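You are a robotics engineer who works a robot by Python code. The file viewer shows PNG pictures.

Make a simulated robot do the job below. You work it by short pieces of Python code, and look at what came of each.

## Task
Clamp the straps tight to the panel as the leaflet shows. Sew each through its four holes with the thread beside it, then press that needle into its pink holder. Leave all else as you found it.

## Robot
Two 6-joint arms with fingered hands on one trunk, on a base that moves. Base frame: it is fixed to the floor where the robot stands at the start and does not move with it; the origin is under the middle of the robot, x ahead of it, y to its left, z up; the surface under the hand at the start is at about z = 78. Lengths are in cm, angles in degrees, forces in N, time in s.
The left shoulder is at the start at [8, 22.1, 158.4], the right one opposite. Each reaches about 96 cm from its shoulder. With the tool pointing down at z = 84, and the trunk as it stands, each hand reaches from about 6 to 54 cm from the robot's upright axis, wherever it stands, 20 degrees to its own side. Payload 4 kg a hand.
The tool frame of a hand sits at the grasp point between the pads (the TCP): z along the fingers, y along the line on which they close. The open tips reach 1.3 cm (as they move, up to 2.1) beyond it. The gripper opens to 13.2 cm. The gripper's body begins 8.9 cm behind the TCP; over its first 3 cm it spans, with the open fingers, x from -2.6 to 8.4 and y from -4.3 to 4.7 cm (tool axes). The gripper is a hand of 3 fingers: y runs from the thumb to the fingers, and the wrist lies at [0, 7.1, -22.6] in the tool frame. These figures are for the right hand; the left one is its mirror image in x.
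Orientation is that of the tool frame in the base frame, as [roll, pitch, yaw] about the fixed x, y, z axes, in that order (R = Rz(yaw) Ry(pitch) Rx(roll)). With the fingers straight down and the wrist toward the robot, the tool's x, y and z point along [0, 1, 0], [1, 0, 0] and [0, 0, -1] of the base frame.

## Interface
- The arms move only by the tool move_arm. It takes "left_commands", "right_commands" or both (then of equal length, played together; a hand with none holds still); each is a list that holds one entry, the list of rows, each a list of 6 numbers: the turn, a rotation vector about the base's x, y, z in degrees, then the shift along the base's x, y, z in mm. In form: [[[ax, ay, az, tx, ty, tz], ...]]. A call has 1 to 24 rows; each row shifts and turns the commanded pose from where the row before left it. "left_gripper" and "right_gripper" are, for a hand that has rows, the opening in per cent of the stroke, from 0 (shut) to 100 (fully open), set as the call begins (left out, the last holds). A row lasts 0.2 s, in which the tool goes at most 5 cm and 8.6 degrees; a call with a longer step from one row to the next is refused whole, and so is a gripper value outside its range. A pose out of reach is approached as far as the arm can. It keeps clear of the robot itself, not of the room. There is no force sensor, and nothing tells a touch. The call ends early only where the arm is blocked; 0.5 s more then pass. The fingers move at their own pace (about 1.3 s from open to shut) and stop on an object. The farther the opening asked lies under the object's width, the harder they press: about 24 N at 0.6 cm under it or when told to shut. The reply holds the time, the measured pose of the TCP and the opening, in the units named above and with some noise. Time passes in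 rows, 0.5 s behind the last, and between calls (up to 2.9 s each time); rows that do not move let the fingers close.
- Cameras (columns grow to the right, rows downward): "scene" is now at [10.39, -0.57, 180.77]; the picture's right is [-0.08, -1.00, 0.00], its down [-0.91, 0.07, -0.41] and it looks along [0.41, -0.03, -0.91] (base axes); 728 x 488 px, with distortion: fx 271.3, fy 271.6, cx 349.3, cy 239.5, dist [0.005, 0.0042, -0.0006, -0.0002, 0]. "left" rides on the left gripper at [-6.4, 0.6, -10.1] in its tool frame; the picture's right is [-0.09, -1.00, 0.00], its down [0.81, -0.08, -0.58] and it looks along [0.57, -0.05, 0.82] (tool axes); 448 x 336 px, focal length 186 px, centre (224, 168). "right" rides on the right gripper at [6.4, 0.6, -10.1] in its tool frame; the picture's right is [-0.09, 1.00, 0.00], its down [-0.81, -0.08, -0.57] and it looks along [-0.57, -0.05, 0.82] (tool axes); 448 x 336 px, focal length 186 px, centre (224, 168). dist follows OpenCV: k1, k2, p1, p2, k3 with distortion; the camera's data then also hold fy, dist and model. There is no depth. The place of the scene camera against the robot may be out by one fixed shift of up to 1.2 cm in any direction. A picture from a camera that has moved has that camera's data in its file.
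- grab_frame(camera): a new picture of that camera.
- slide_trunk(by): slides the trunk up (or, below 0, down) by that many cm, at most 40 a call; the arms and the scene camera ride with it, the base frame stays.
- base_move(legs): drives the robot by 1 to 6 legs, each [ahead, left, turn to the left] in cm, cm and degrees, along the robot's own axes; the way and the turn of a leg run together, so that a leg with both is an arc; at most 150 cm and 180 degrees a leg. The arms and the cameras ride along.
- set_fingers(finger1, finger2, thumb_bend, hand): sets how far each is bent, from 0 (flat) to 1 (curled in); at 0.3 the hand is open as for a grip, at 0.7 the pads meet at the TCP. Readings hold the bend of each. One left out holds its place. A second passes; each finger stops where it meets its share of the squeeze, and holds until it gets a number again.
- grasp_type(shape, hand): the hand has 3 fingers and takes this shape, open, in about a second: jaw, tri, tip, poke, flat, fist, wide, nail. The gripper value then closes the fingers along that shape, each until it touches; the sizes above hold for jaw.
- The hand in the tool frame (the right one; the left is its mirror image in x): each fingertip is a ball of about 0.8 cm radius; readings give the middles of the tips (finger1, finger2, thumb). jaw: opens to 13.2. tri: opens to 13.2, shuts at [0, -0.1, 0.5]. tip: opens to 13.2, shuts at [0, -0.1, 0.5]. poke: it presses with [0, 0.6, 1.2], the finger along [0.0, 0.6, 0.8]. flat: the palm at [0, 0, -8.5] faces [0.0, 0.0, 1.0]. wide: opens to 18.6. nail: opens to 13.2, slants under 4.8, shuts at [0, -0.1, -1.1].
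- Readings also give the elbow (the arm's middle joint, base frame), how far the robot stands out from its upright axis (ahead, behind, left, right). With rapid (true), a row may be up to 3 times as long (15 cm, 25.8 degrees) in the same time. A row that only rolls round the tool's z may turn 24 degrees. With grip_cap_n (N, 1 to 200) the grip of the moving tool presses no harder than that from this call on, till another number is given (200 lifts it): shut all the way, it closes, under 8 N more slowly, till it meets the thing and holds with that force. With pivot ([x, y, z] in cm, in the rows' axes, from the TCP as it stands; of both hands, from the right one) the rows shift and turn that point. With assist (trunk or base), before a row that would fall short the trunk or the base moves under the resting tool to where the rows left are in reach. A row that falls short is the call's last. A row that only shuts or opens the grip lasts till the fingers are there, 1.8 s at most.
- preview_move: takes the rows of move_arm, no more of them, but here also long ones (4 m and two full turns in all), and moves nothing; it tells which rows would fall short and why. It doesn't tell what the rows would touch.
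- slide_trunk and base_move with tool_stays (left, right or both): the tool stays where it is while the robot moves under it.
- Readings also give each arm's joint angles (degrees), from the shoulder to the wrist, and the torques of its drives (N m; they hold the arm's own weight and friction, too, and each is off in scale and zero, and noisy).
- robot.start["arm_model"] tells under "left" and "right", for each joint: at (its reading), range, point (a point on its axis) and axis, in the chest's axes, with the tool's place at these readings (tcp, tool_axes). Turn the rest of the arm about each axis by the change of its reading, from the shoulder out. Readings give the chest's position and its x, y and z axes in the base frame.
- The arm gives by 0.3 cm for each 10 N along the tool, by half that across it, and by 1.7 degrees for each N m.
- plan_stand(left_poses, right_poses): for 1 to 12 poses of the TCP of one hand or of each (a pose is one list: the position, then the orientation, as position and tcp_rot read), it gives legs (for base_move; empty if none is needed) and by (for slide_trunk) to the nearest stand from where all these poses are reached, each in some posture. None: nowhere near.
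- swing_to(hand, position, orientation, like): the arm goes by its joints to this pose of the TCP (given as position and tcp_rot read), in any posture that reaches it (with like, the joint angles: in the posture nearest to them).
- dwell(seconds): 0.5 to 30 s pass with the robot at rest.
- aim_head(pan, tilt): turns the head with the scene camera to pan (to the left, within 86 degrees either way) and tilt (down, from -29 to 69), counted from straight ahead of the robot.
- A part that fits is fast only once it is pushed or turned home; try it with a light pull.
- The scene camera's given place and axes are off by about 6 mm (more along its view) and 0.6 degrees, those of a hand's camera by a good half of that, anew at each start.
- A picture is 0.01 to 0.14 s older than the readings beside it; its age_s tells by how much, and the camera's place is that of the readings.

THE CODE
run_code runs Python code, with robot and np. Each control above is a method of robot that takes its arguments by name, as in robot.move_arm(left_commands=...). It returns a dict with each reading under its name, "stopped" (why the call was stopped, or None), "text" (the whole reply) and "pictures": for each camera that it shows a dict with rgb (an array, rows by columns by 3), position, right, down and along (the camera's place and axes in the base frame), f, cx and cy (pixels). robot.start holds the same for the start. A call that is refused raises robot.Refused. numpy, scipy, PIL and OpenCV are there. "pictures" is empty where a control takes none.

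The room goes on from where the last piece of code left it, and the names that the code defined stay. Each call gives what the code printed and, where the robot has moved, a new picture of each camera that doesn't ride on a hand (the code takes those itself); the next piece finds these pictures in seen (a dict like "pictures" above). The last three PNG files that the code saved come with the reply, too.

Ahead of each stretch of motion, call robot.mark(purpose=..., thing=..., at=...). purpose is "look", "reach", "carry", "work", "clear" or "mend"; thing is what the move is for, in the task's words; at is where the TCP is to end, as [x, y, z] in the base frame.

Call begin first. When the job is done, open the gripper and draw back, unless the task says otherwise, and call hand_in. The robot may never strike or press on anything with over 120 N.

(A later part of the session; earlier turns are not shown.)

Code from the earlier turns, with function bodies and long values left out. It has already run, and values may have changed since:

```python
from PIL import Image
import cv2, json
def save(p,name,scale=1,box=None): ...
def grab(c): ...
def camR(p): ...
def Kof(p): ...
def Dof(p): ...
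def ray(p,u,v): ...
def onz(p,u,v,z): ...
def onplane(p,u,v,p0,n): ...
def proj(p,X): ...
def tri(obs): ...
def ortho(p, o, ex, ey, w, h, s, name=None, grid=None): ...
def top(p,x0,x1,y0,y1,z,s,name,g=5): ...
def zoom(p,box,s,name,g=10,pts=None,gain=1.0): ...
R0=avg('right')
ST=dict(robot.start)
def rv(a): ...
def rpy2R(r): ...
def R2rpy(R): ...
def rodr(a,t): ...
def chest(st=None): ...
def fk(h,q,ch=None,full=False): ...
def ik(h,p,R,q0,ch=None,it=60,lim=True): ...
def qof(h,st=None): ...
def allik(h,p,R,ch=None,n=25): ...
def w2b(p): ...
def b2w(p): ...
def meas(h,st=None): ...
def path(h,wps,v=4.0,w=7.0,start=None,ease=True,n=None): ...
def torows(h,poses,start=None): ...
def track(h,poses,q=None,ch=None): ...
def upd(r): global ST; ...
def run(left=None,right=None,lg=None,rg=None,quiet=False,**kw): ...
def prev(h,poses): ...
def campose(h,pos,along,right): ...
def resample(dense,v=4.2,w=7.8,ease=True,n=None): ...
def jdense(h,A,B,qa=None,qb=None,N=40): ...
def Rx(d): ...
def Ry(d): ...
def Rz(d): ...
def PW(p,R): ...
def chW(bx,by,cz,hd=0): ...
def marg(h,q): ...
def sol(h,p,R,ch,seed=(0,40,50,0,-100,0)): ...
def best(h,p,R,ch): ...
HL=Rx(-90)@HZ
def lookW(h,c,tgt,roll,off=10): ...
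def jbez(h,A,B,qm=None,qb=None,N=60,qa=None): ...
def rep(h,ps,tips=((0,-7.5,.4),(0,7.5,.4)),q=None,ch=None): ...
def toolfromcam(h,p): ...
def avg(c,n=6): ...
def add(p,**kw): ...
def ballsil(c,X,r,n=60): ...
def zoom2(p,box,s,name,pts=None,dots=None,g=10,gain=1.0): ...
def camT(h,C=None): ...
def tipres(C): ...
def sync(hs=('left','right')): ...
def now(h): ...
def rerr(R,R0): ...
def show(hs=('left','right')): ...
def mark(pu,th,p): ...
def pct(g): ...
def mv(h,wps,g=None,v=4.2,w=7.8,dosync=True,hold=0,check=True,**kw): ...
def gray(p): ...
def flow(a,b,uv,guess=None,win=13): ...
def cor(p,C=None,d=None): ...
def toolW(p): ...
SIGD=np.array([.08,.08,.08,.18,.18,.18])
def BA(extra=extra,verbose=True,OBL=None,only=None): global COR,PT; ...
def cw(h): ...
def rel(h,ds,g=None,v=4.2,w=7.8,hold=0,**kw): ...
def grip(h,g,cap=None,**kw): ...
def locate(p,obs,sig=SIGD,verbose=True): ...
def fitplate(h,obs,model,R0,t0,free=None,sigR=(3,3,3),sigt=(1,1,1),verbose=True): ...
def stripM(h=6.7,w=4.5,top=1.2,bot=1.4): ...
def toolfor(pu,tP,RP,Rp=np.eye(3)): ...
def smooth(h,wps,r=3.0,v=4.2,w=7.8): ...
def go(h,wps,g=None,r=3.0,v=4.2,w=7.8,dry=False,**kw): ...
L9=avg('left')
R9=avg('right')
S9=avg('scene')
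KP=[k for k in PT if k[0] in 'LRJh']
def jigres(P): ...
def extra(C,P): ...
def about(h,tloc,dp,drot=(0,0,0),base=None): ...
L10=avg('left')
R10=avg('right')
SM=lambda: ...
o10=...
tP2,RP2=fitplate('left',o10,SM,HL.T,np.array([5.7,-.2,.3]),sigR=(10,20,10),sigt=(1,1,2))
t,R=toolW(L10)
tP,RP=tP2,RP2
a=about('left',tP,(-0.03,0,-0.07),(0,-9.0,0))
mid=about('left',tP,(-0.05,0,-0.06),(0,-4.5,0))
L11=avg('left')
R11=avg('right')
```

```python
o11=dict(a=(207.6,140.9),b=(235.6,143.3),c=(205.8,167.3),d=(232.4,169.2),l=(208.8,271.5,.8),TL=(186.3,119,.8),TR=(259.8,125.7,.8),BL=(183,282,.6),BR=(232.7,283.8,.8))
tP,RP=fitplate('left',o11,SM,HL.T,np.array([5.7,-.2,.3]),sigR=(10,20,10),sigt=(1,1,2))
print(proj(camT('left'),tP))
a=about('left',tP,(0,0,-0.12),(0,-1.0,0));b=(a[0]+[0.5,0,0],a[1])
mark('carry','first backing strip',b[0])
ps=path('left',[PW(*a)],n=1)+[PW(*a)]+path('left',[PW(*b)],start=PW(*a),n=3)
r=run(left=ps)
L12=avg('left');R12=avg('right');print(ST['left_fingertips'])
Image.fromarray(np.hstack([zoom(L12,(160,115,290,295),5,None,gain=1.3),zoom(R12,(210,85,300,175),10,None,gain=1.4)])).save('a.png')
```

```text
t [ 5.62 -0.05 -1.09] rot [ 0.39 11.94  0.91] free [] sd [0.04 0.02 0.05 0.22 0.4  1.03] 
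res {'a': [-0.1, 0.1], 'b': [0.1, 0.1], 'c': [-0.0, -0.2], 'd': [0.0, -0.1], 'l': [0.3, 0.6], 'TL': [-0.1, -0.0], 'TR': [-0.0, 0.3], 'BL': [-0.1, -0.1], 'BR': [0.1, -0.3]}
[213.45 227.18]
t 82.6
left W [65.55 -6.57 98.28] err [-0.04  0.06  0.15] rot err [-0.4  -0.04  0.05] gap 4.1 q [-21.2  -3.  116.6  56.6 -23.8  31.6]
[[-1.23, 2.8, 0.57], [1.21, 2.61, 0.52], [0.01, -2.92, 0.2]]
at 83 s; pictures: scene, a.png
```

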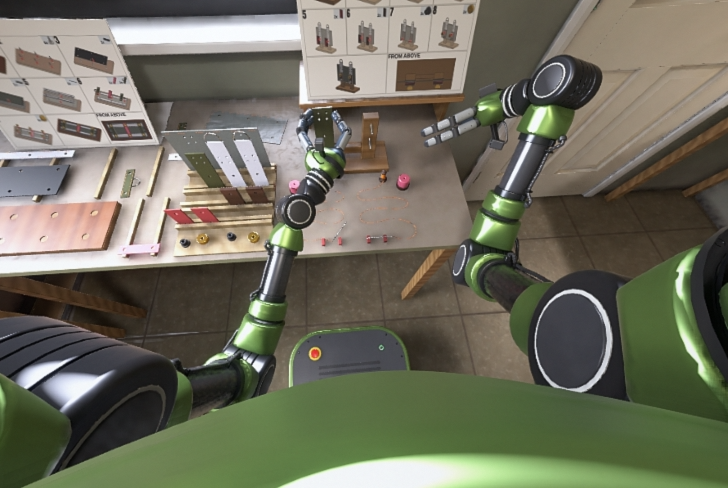

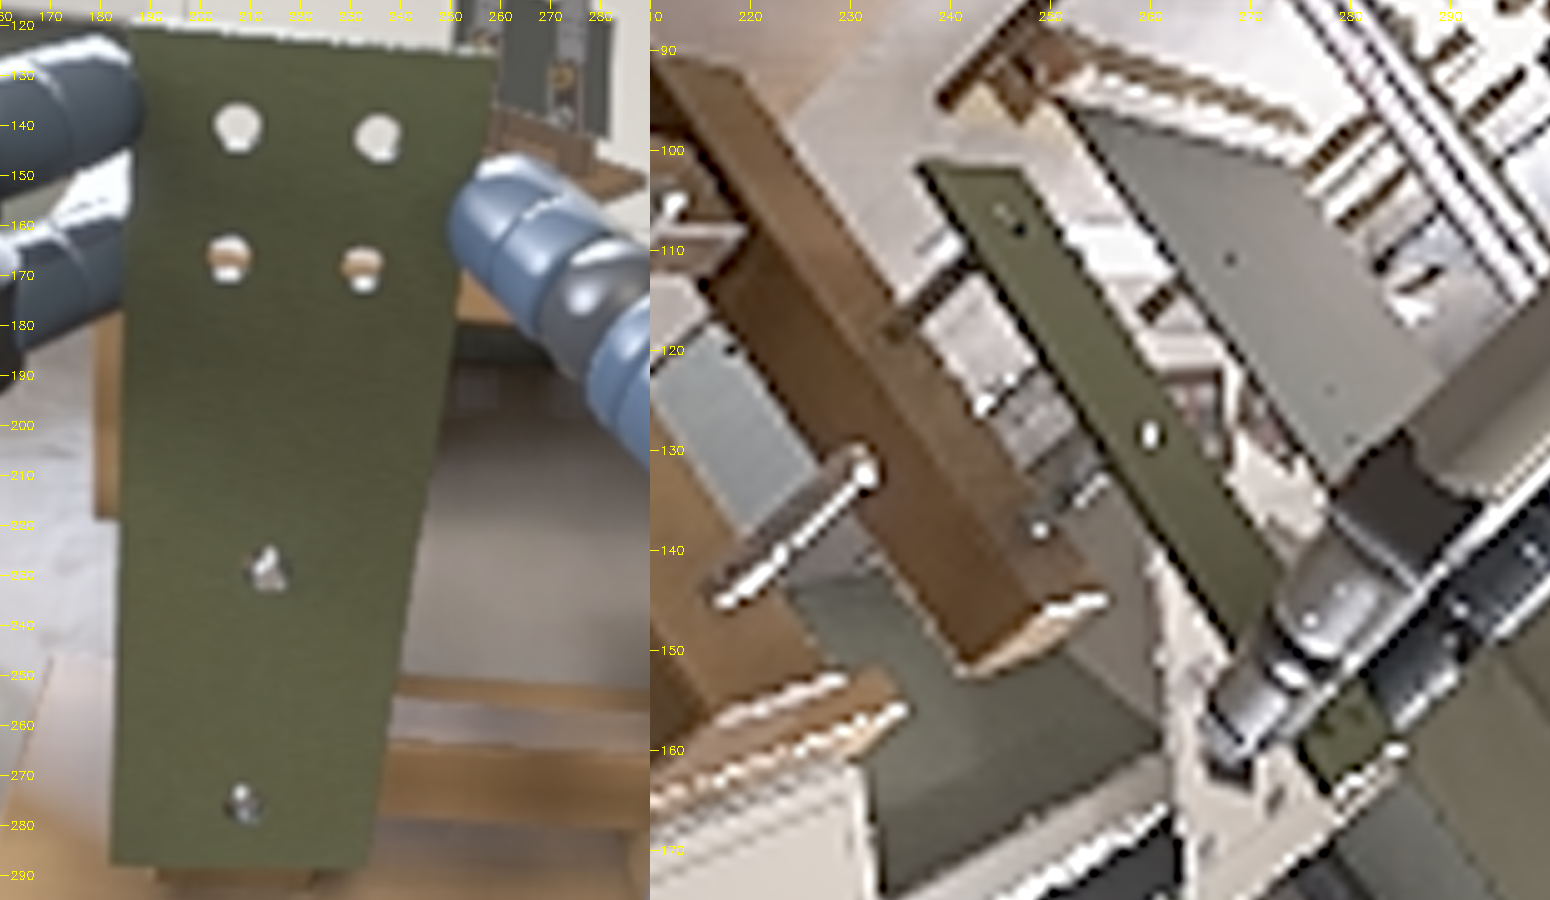

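```python
o12=dict(a=(207.6,140.4),b=(235.5,142.7),c=(205.7,166.7),d=(232.2,168.9),TL=(186.5,118.7,.8),TR=(259.6,125.4,.8),BL=(182,287.7,.6),BR=(232.7,289.3,.8))
tP,RP=fitplate('left',o12,SM,HL.T,np.array([5.7,-.2,.3]),sigR=(10,20,10),sigt=(1,1,2))
def ring(t,R,c,r,n=40):
    a=np.linspace(0,2*np.pi,n,endpoint=False);return (np.array(c)+r*np.stack([0*a,np.cos(a),np.sin(a)],1))@R.T+t
def zoomT(p,box,s,dots,gain=1.3,g=2):
    im=zoom(p,box,s,None,g,gain=gain)
    for q in proj(camT(p['cam']),dots): cv2.circle(im,(int(round((q[0]-box[0])*s)),int(round((q[1]-box[1])*s))),1,(255,0,0),-1)
    return im
d=np.vstack([ring(tP,RP,(0,0,0),.37),ring(tP,RP,(0,0,-5),.37)])
Image.fromarray(np.vstack([np.hstack([zoomT(L12,(201,217,225,241),24,d),zoomT(L12,(196,264,220,288),24,d,1.5)]),np.hstack([zoom(p,(238,98,268,136),384/30,None,5,gain=1.4) for p in (R10,R11,R12)])])).save('a.png')
for p in (L9,L10,L11,L12): print(toolW(p)[0])
```

```text
t [ 5.56 -0.05 -1.31] rot [ 0.38 14.8   0.75] free [] sd [0.04 0.02 0.05 0.25 0.42 1.05] 
res {'a': [-0.1, -0.1], 'b': [-0.0, 0.1], 'c': [0.0, 0.1], 'd': [0.1, -0.0], 'TL': [0.1, -0.2], 'TR': [-0.4, 0.0], 'BL': [-0.3, -0.1], 'BR': [0.5, -0.0]}
[63.9  -6.59 98.26]
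[66.06 -6.65 98.16]
[65.23 -6.5  98.32]
[65.55 -6.57 98.28]
at 83 s; pictures: a.png
```

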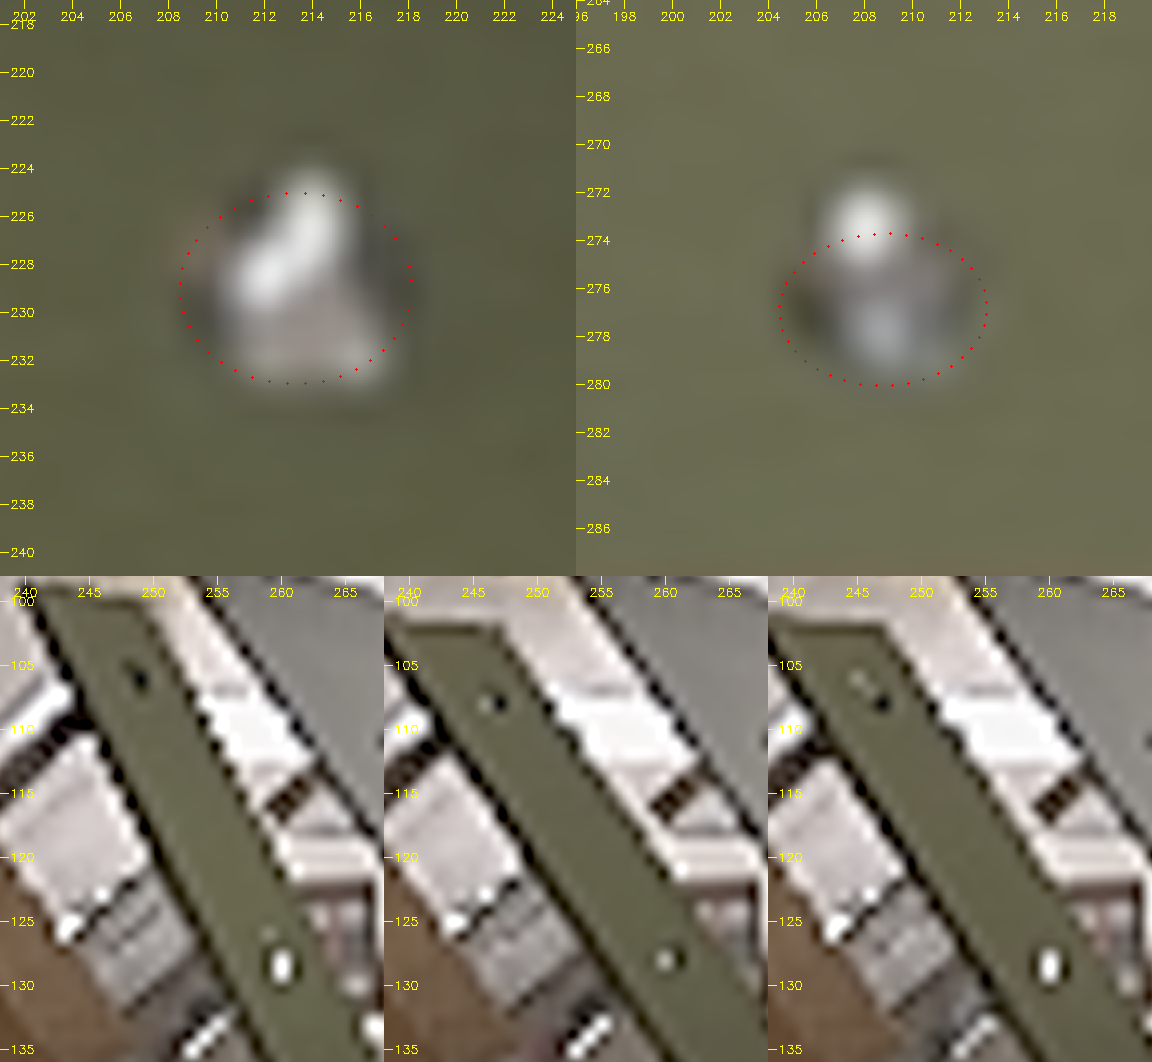

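```python
LM=['RpFL','RpFR','RpBR','RpBL','JFL','RpF0','JBL']
def relocate(p,ref,keys,win=15,verbose=True,sig=SIGD):
    """track landmarks from an already located picture into p, then refine p's pose"""
    X=np.array([PT[k] for k in keys]);ua=proj(cor(ref),X);p['d']=np.zeros(6);ub=proj(cor(p),X)
    f=flow(ref,p,ua,ub,win)
    locate(p,{k:tuple(x) for k,x in zip(keys,f)},sig=sig,verbose=verbose)
ims=[]
for p in (L11,L12): ims.append(zoom2(p,(140,170,400,330),5,None,pts=[PT[k] for k in KP+LM],gain=1.2))
Image.fromarray(np.vstack(ims)).save('a.png')
for p in (R9,R10,R11,R12): print(flow(R9,p,[(207.9,164.3),(241.5,153),(212.7,105),(165,80)]).ravel())
```

```text
[207.9 164.3 241.5 153.  212.7 105.  165.   80. ]
[208.23 164.25 241.8  152.98 212.84 105.03 165.22  79.91]
[208.27 164.25 241.61 153.1  212.93 105.16 165.21  79.95]
[208.13 164.25 241.6  153.09 212.82 104.99 165.12  80.02]
at 83 s; pictures: a.png
```

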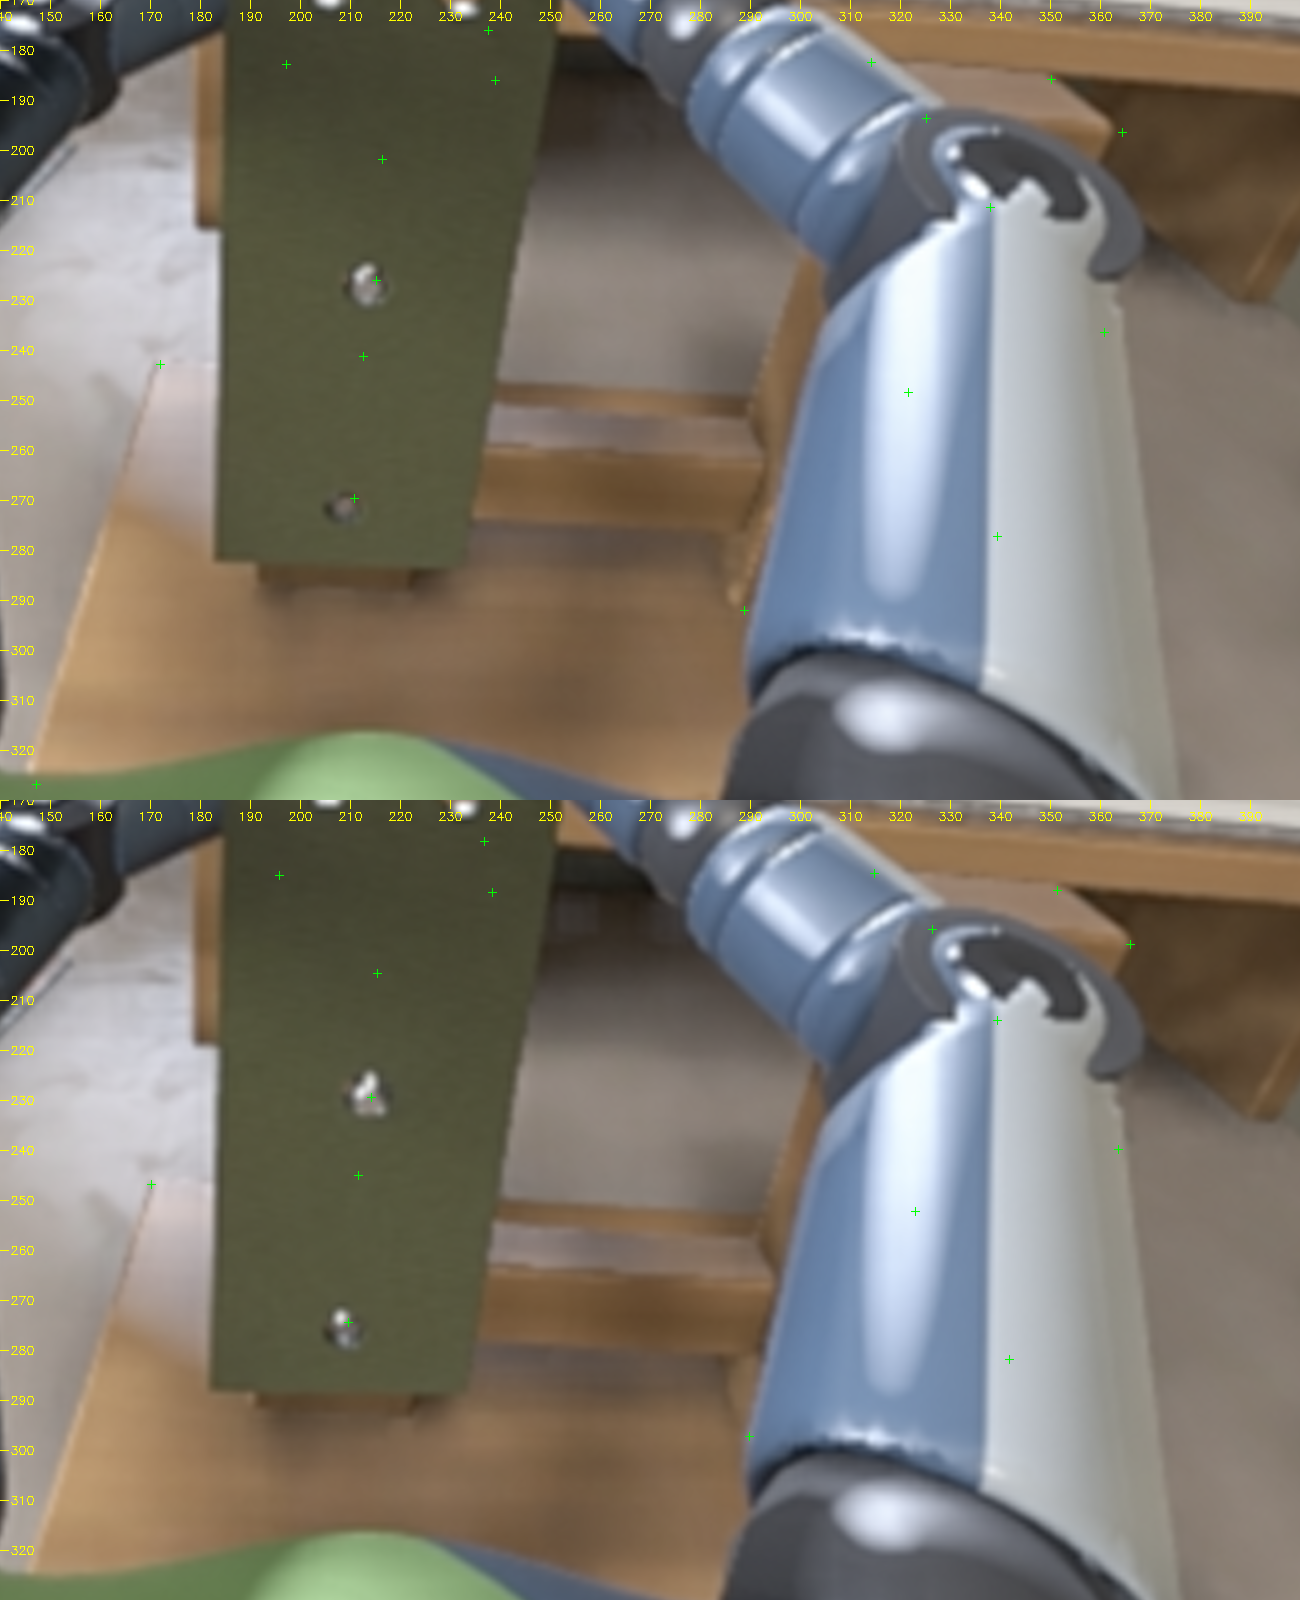

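```python
locate(L12,{'RpFR':(365.3,198.7),'RpBR':(351.3,186.8),'JBL':(170,246.3)})
locate(L11,{'RpFR':(362.7,195.7),'RpBR':(349,184.6),'JBL':(171,242.5),'RpF0':(286.8,291)})
t11,R11_=fitplate('left',o11,SM,HL.T,np.array([5.7,-.2,.3]),sigR=(10,20,10),sigt=(1,1,2),verbose=False)
for p,(a,b) in ((L11,(t11,R11_)),(L12,(tP,RP))):
    t,R=toolW(p);print(t,'u',t+R@a,'l',t+R@(a+b@[0,0,-5]),rerr(R@b,np.eye(3)))
t,R=cw('left');print('cmd',t,'u',t+R@tP)
```

```text
locate [-0.03 -0.02 -0.02  0.    0.05 -0.03] res px [ 0.3 -0.5 -0.3  0.7  0.   0. ]
locate [-0.04 -0.1  -0.04 -0.06  0.07 -0.13] res px [ 0.  -0.  -0.2  0.5 -0.  -0.3  0.9  0.1]
[65.18 -6.6  98.27] u [65.16 -6.68 92.54] l [65.06 -6.68 87.54] [0.04 1.18 1.21]
[65.52 -6.59 98.26] u [65.37 -6.66 92.55] l [65.1  -6.66 87.55] [0.08 3.07 1.  ]
cmd [65.6  -6.63 98.13] u [65.45 -6.66 92.42]
at 83 s; pictures: none, as the robot has not moved
```

```python
def plate_now(tag=None,box=(160,115,290,305)):
    global Lx,Rx_
    Lx=avg('left');Rx_=avg('right')
    Image.fromarray(np.hstack([zoom(Lx,box,5,None,gain=1.3),zoom(Rx_,(205,85,300,180),10,None,gain=1.4)])).save('a.png')
a=about('left',tP,(-0.05,0,0.2));b=about('left',tP,(0.25,0,0),(0,-2.5,0),base=a)
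ps=[PW(*a)]*3+path('left',[PW(*b)],start=PW(*a),n=3)
r=run(left=ps);plate_now()
```

```text
t 87.4
left W [65.48 -6.7  98.21] err [-0.07 -0.07 -0.12] rot err [-0.51  0.08 -0.1 ] gap 4.08 q [-21.1  -3.1 115.2  64.5 -22.3  22.3]
at 88 s; pictures: scene, a.png
```

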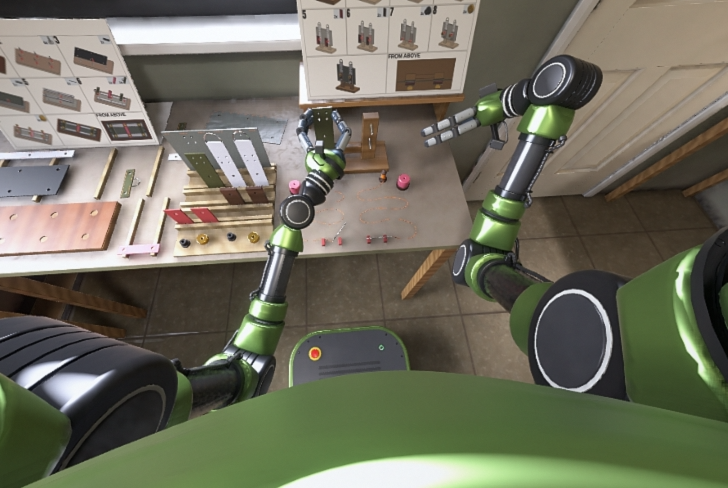

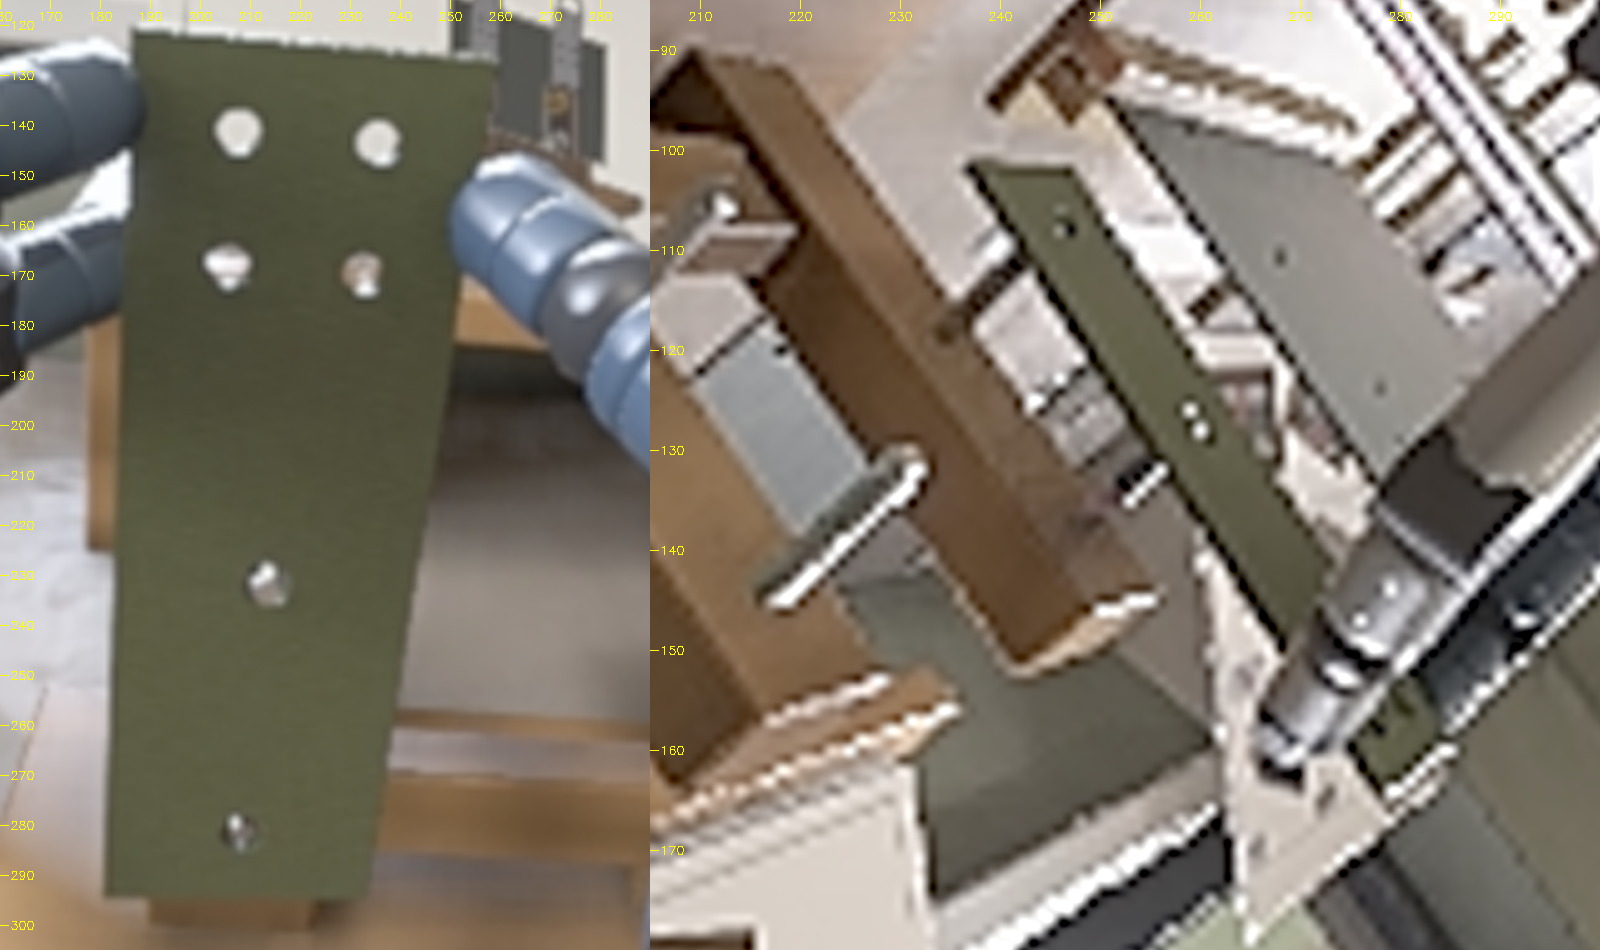

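```python
L13=Lx;R13=Rx_
a=about('left',tP,(-0.08,0,-0.1))
r=run(left=[PW(*a)],quiet=True)
mark('clear','first backing strip',a[0]+[-1.5,0,0])
r=grip('left',5.6)
plate_now()
```

```text
t 92.0 gap 5.53 [[-1.26, 3.51, 0.49], [1.23, 3.53, 0.44], [0.01, -3.6, 0.42]] [0.54, 0.54, 0.53]
at 92 s; pictures: scene, a.png
```

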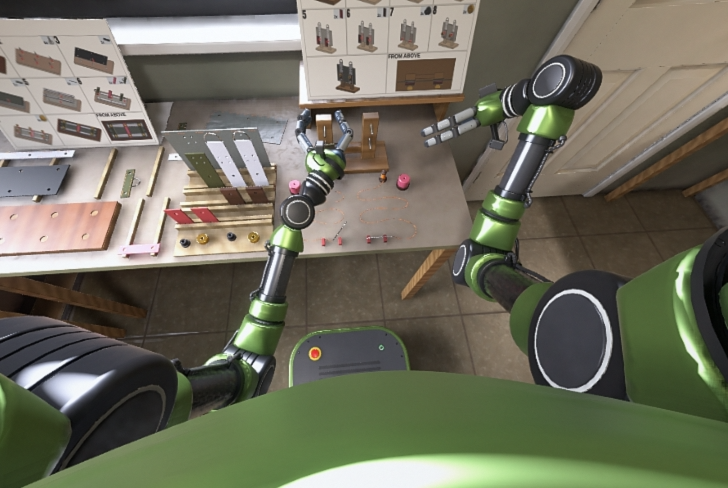

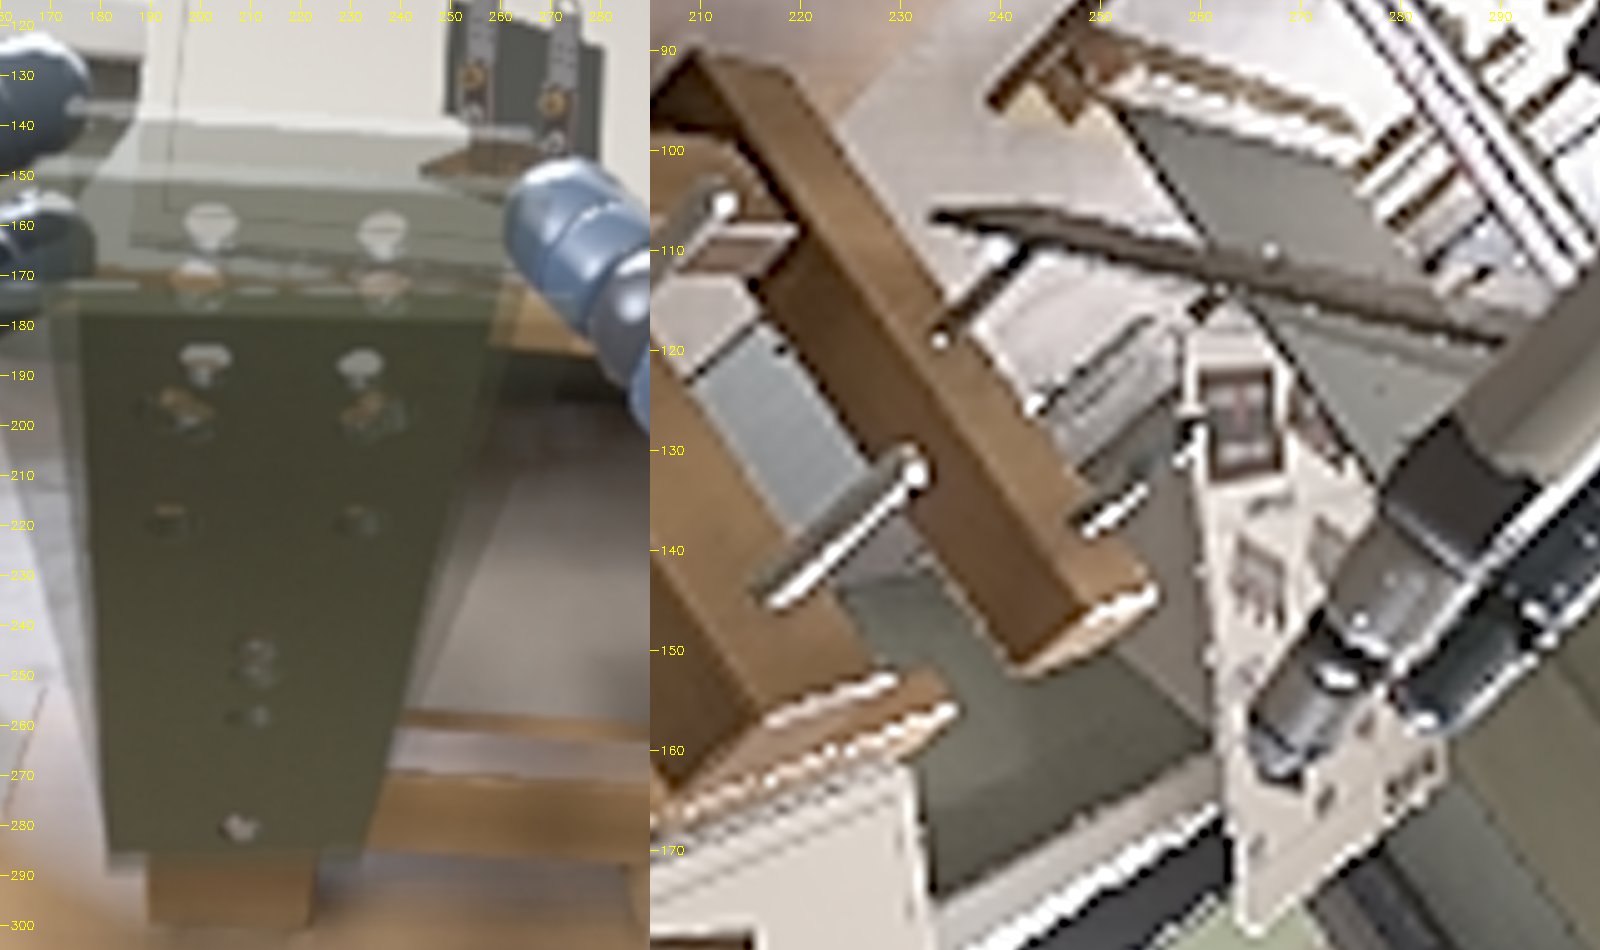

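```python
Lx=avg('left',3);Rx_=avg('right',3);Sx=avg('scene',3)
zoom(Lx,(60,100,400,336),4,'a.png',20,gain=1.2);zoom(Rx_,(140,20,330,180),6,'b.png',gain=1.3);zoom(Sx,(260,90,420,260),6,'c.png',gain=1.2)
```

```text
at 95 s; pictures: a.png, b.png, c.png
```

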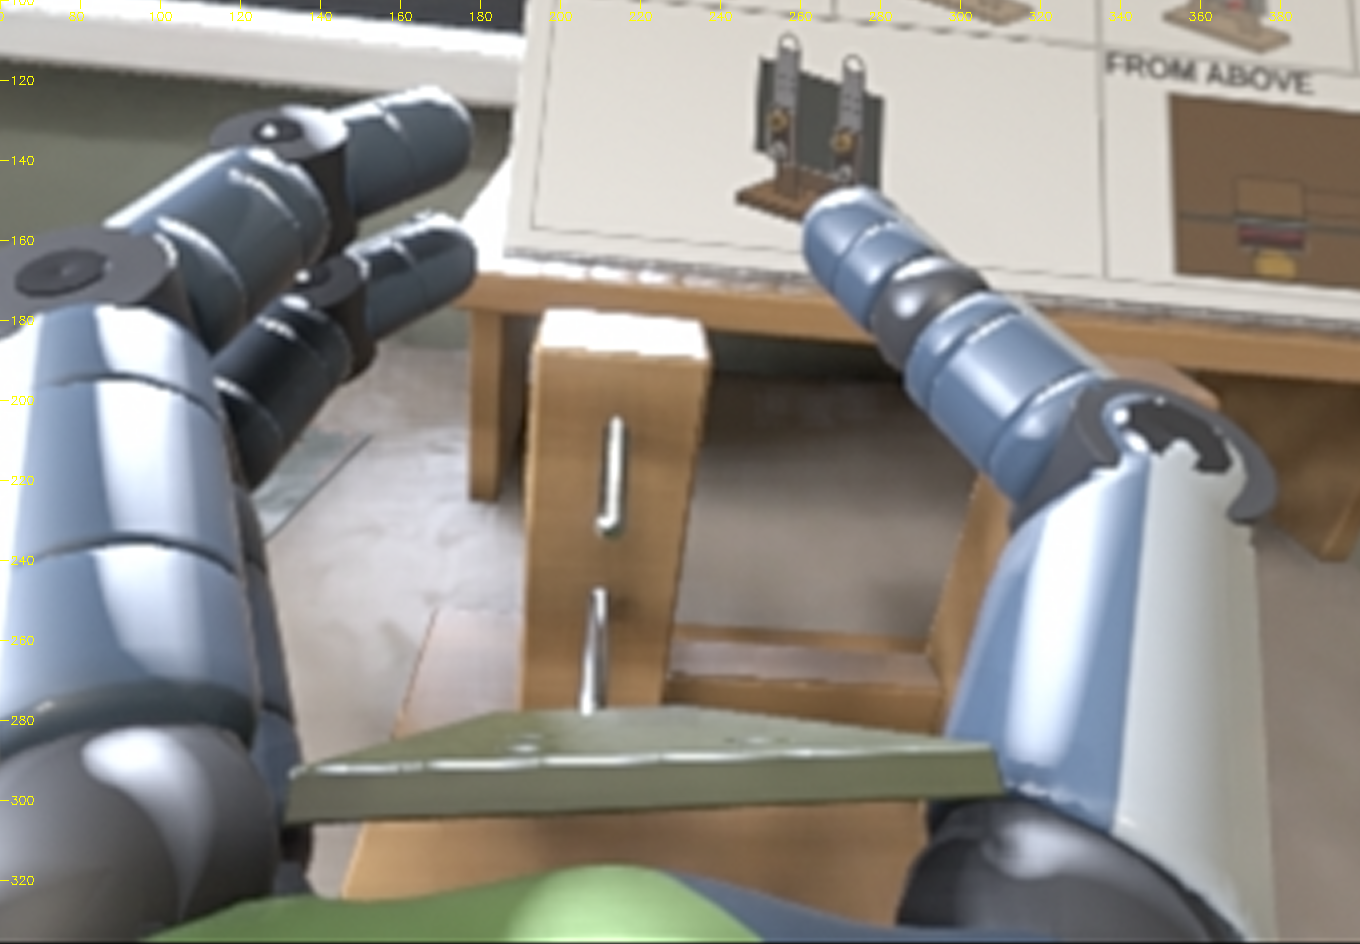

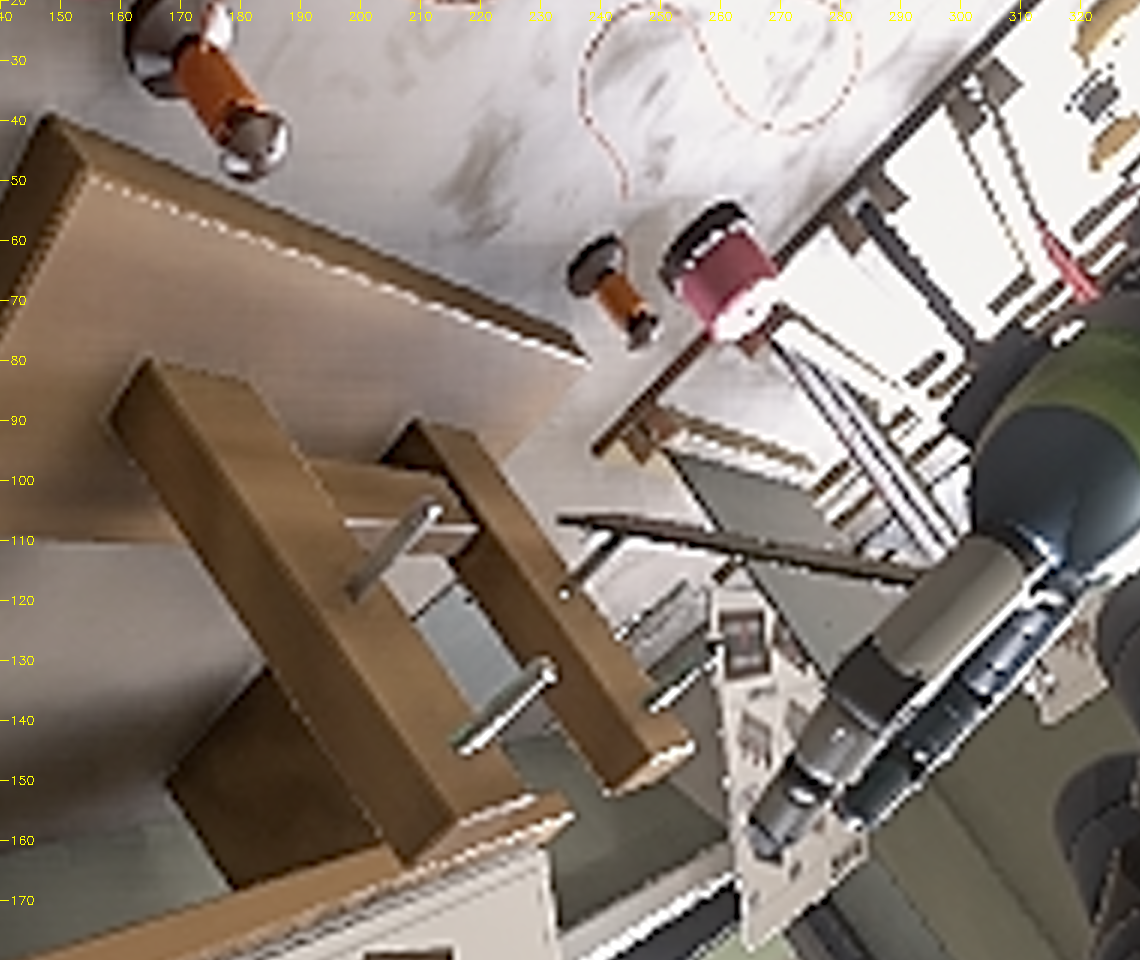

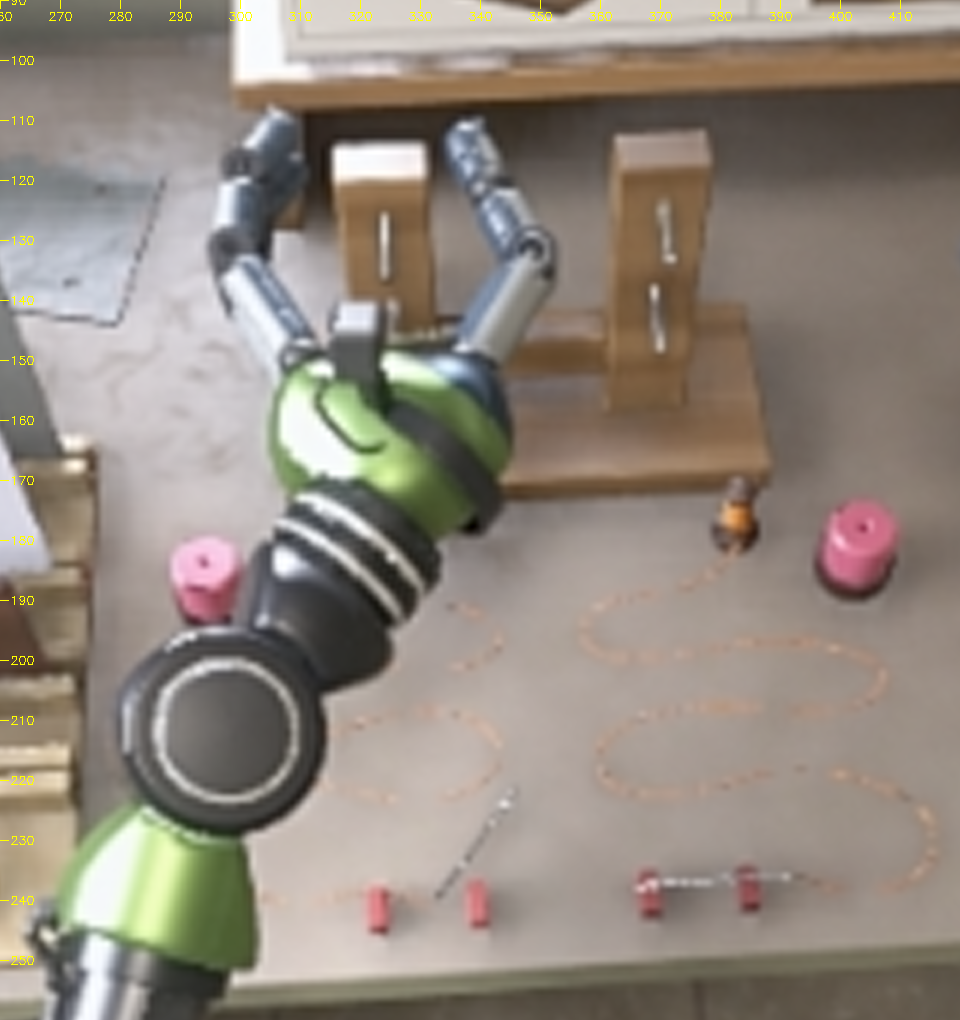

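```python
L14=avg('left',12);R14=avg('right',12);S14=avg('scene',8)
Image.fromarray(np.hstack([zoom(L14,(198,198,228,242),18,None,5,gain=1.0),zoom(L14,(194,242,224,286),18,None,5,gain=1.0)])).save('a.png')
Image.fromarray(np.hstack([zoom(R14,(192,96,242,152),14,None,5,gain=1.2),zoom(R14,(226,96,276,152),14,None,5,gain=1.2)])).save('b.png')
zoom(R0,(218,0,282,24),20,'c.png',5)
```

```text
at 99 s; pictures: a.png, b.png, c.png
```

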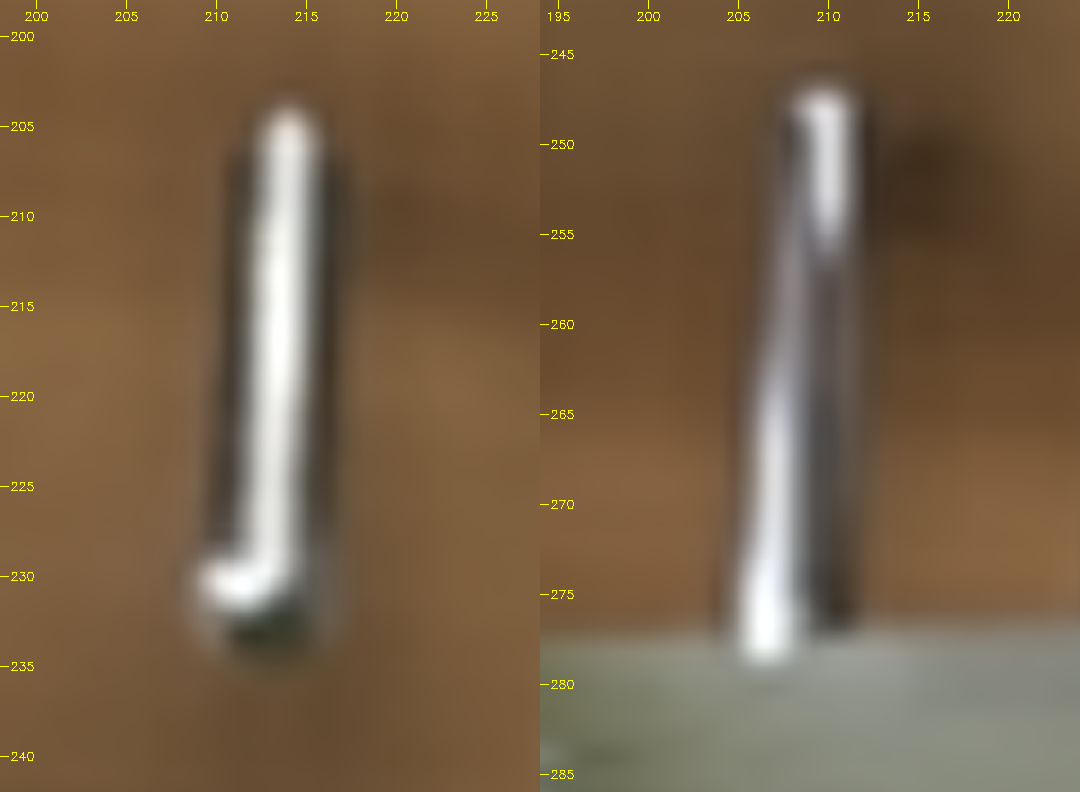

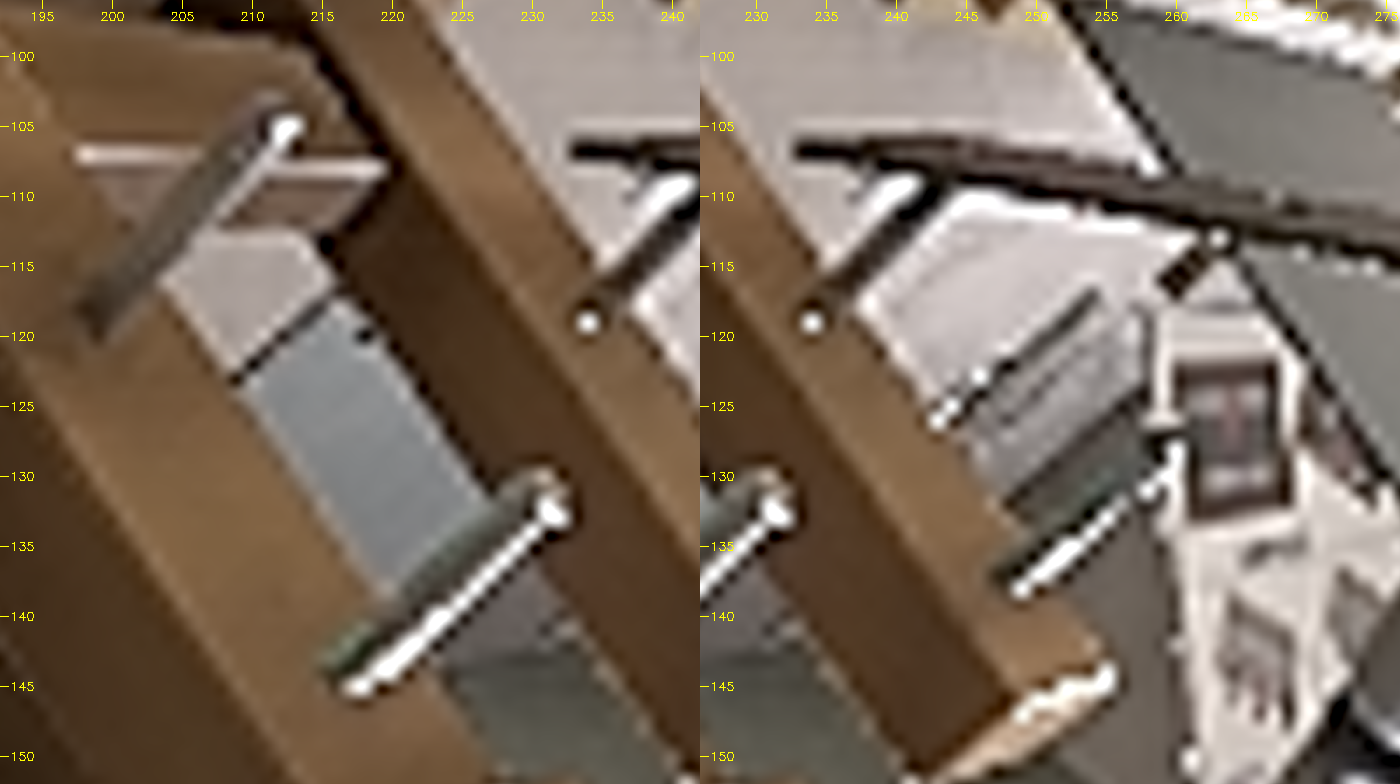

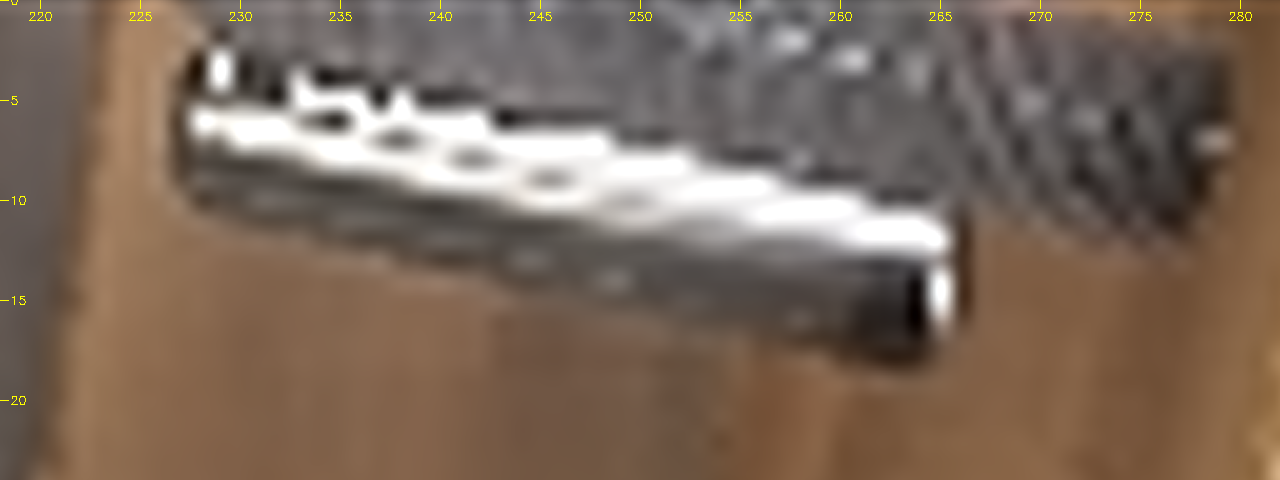

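```python
add(L14,LuT=(212.8,232),LuB=(214,207,.7),LlB=(209.7,249.7,.7),LpFL=(194,187),LpFR=(237.7,190.3),LpBR=(235,179.7),JBL=(168.7,252))
locate(L14,{'LuT':(212.8,232),'LpFL':(194,187),'LpFR':(237.7,190.3),'LpBR':(235,179.7),'JBL':(168.7,252)})
t,R=toolW(L14);print(t,rerr(R,HL))
S14['d']=S9['d'];c=cor(S14)
for nm,u,v,x in [('th tip',337.3,113.5,0),('th j2',341.5,120.5,0),('th j1',349.7,131.5,0),('th base',340.5,149,0),('f tip',307,112,-1.2),('f j2',301.5,117.5,-1.2),('f j1',298.3,131,-1.2),('f base',309.5,149,-1.2),('palmL',304.5,161,0),('palmR',345.5,162,0),('cam a',315,140.5,-7.6),('cam b',324,140.5,-7.6),('flange',319.5,183,0),('flL',305.5,176,0),('flR',331,192,0),('wr',297,211,-3),('wrL',279.5,211,-3)]:
    print(nm,(R.T@(onplane(c,u,v,t+R@[x,0,0],R[:,0])-t)).round(1))
ct=camT('left')
# top edge of the leaning strip: known width 4.55
a=ray(ct,132.5,293.5);b=ray(ct,308,287);d=4.55/np.linalg.norm(a/(a@ct['along'])-b/(b@ct['along']))
A=ct['position']+a/(a@ct['along'])*d;B=ct['position']+b/(b@ct['along'])*d;print(A,B,t+R@A,t+R@B,np.linalg.norm(t+R@(A+B)/2-PT['LlT']))
```

```text
locate [ 0.08 -0.04  0.05  0.08  0.11 -0.  ] res px [-0.  -1.1  0.4 -0.  -0.5 -0.1  0.7  0.9 -0.4  0.3]
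[65.48 -6.67 98.29] [ -0.18 -14.19   0.25]
th tip [ 0.  -3.5  0.5]
th j2 [ 0.  -4.4 -1.3]
th j1 [ 0.  -6.1 -4.2]
th base [-0.  -3.7 -8.4]
f tip [-1.2  3.4  0.5]
f j2 [-1.2  4.7 -0.8]
f j1 [-1.2  5.5 -4.2]
f base [-1.2  3.2 -8.7]
palmL [ -0.    4.6 -10.9]
palmR [ -0.   -4.6 -11.7]
cam a [ -7.6   1.3 -10.5]
cam b [ -7.6  -0.4 -10.6]
flange [ -0.    1.4 -16.3]
flL [ -0.    4.5 -14.4]
flR [ -0.   -1.  -18.5]
wr [ -3.    6.1 -23.3]
wrL [ -3.    9.7 -23.1]
[-0.86  2.13 -8.23] [-1.43 -2.38 -8.14] [57.28 -4.58 97.1 ] [57.25 -9.09 97.69] 12.832859654921798
at 99 s; pictures: none, as the robot has not moved
```

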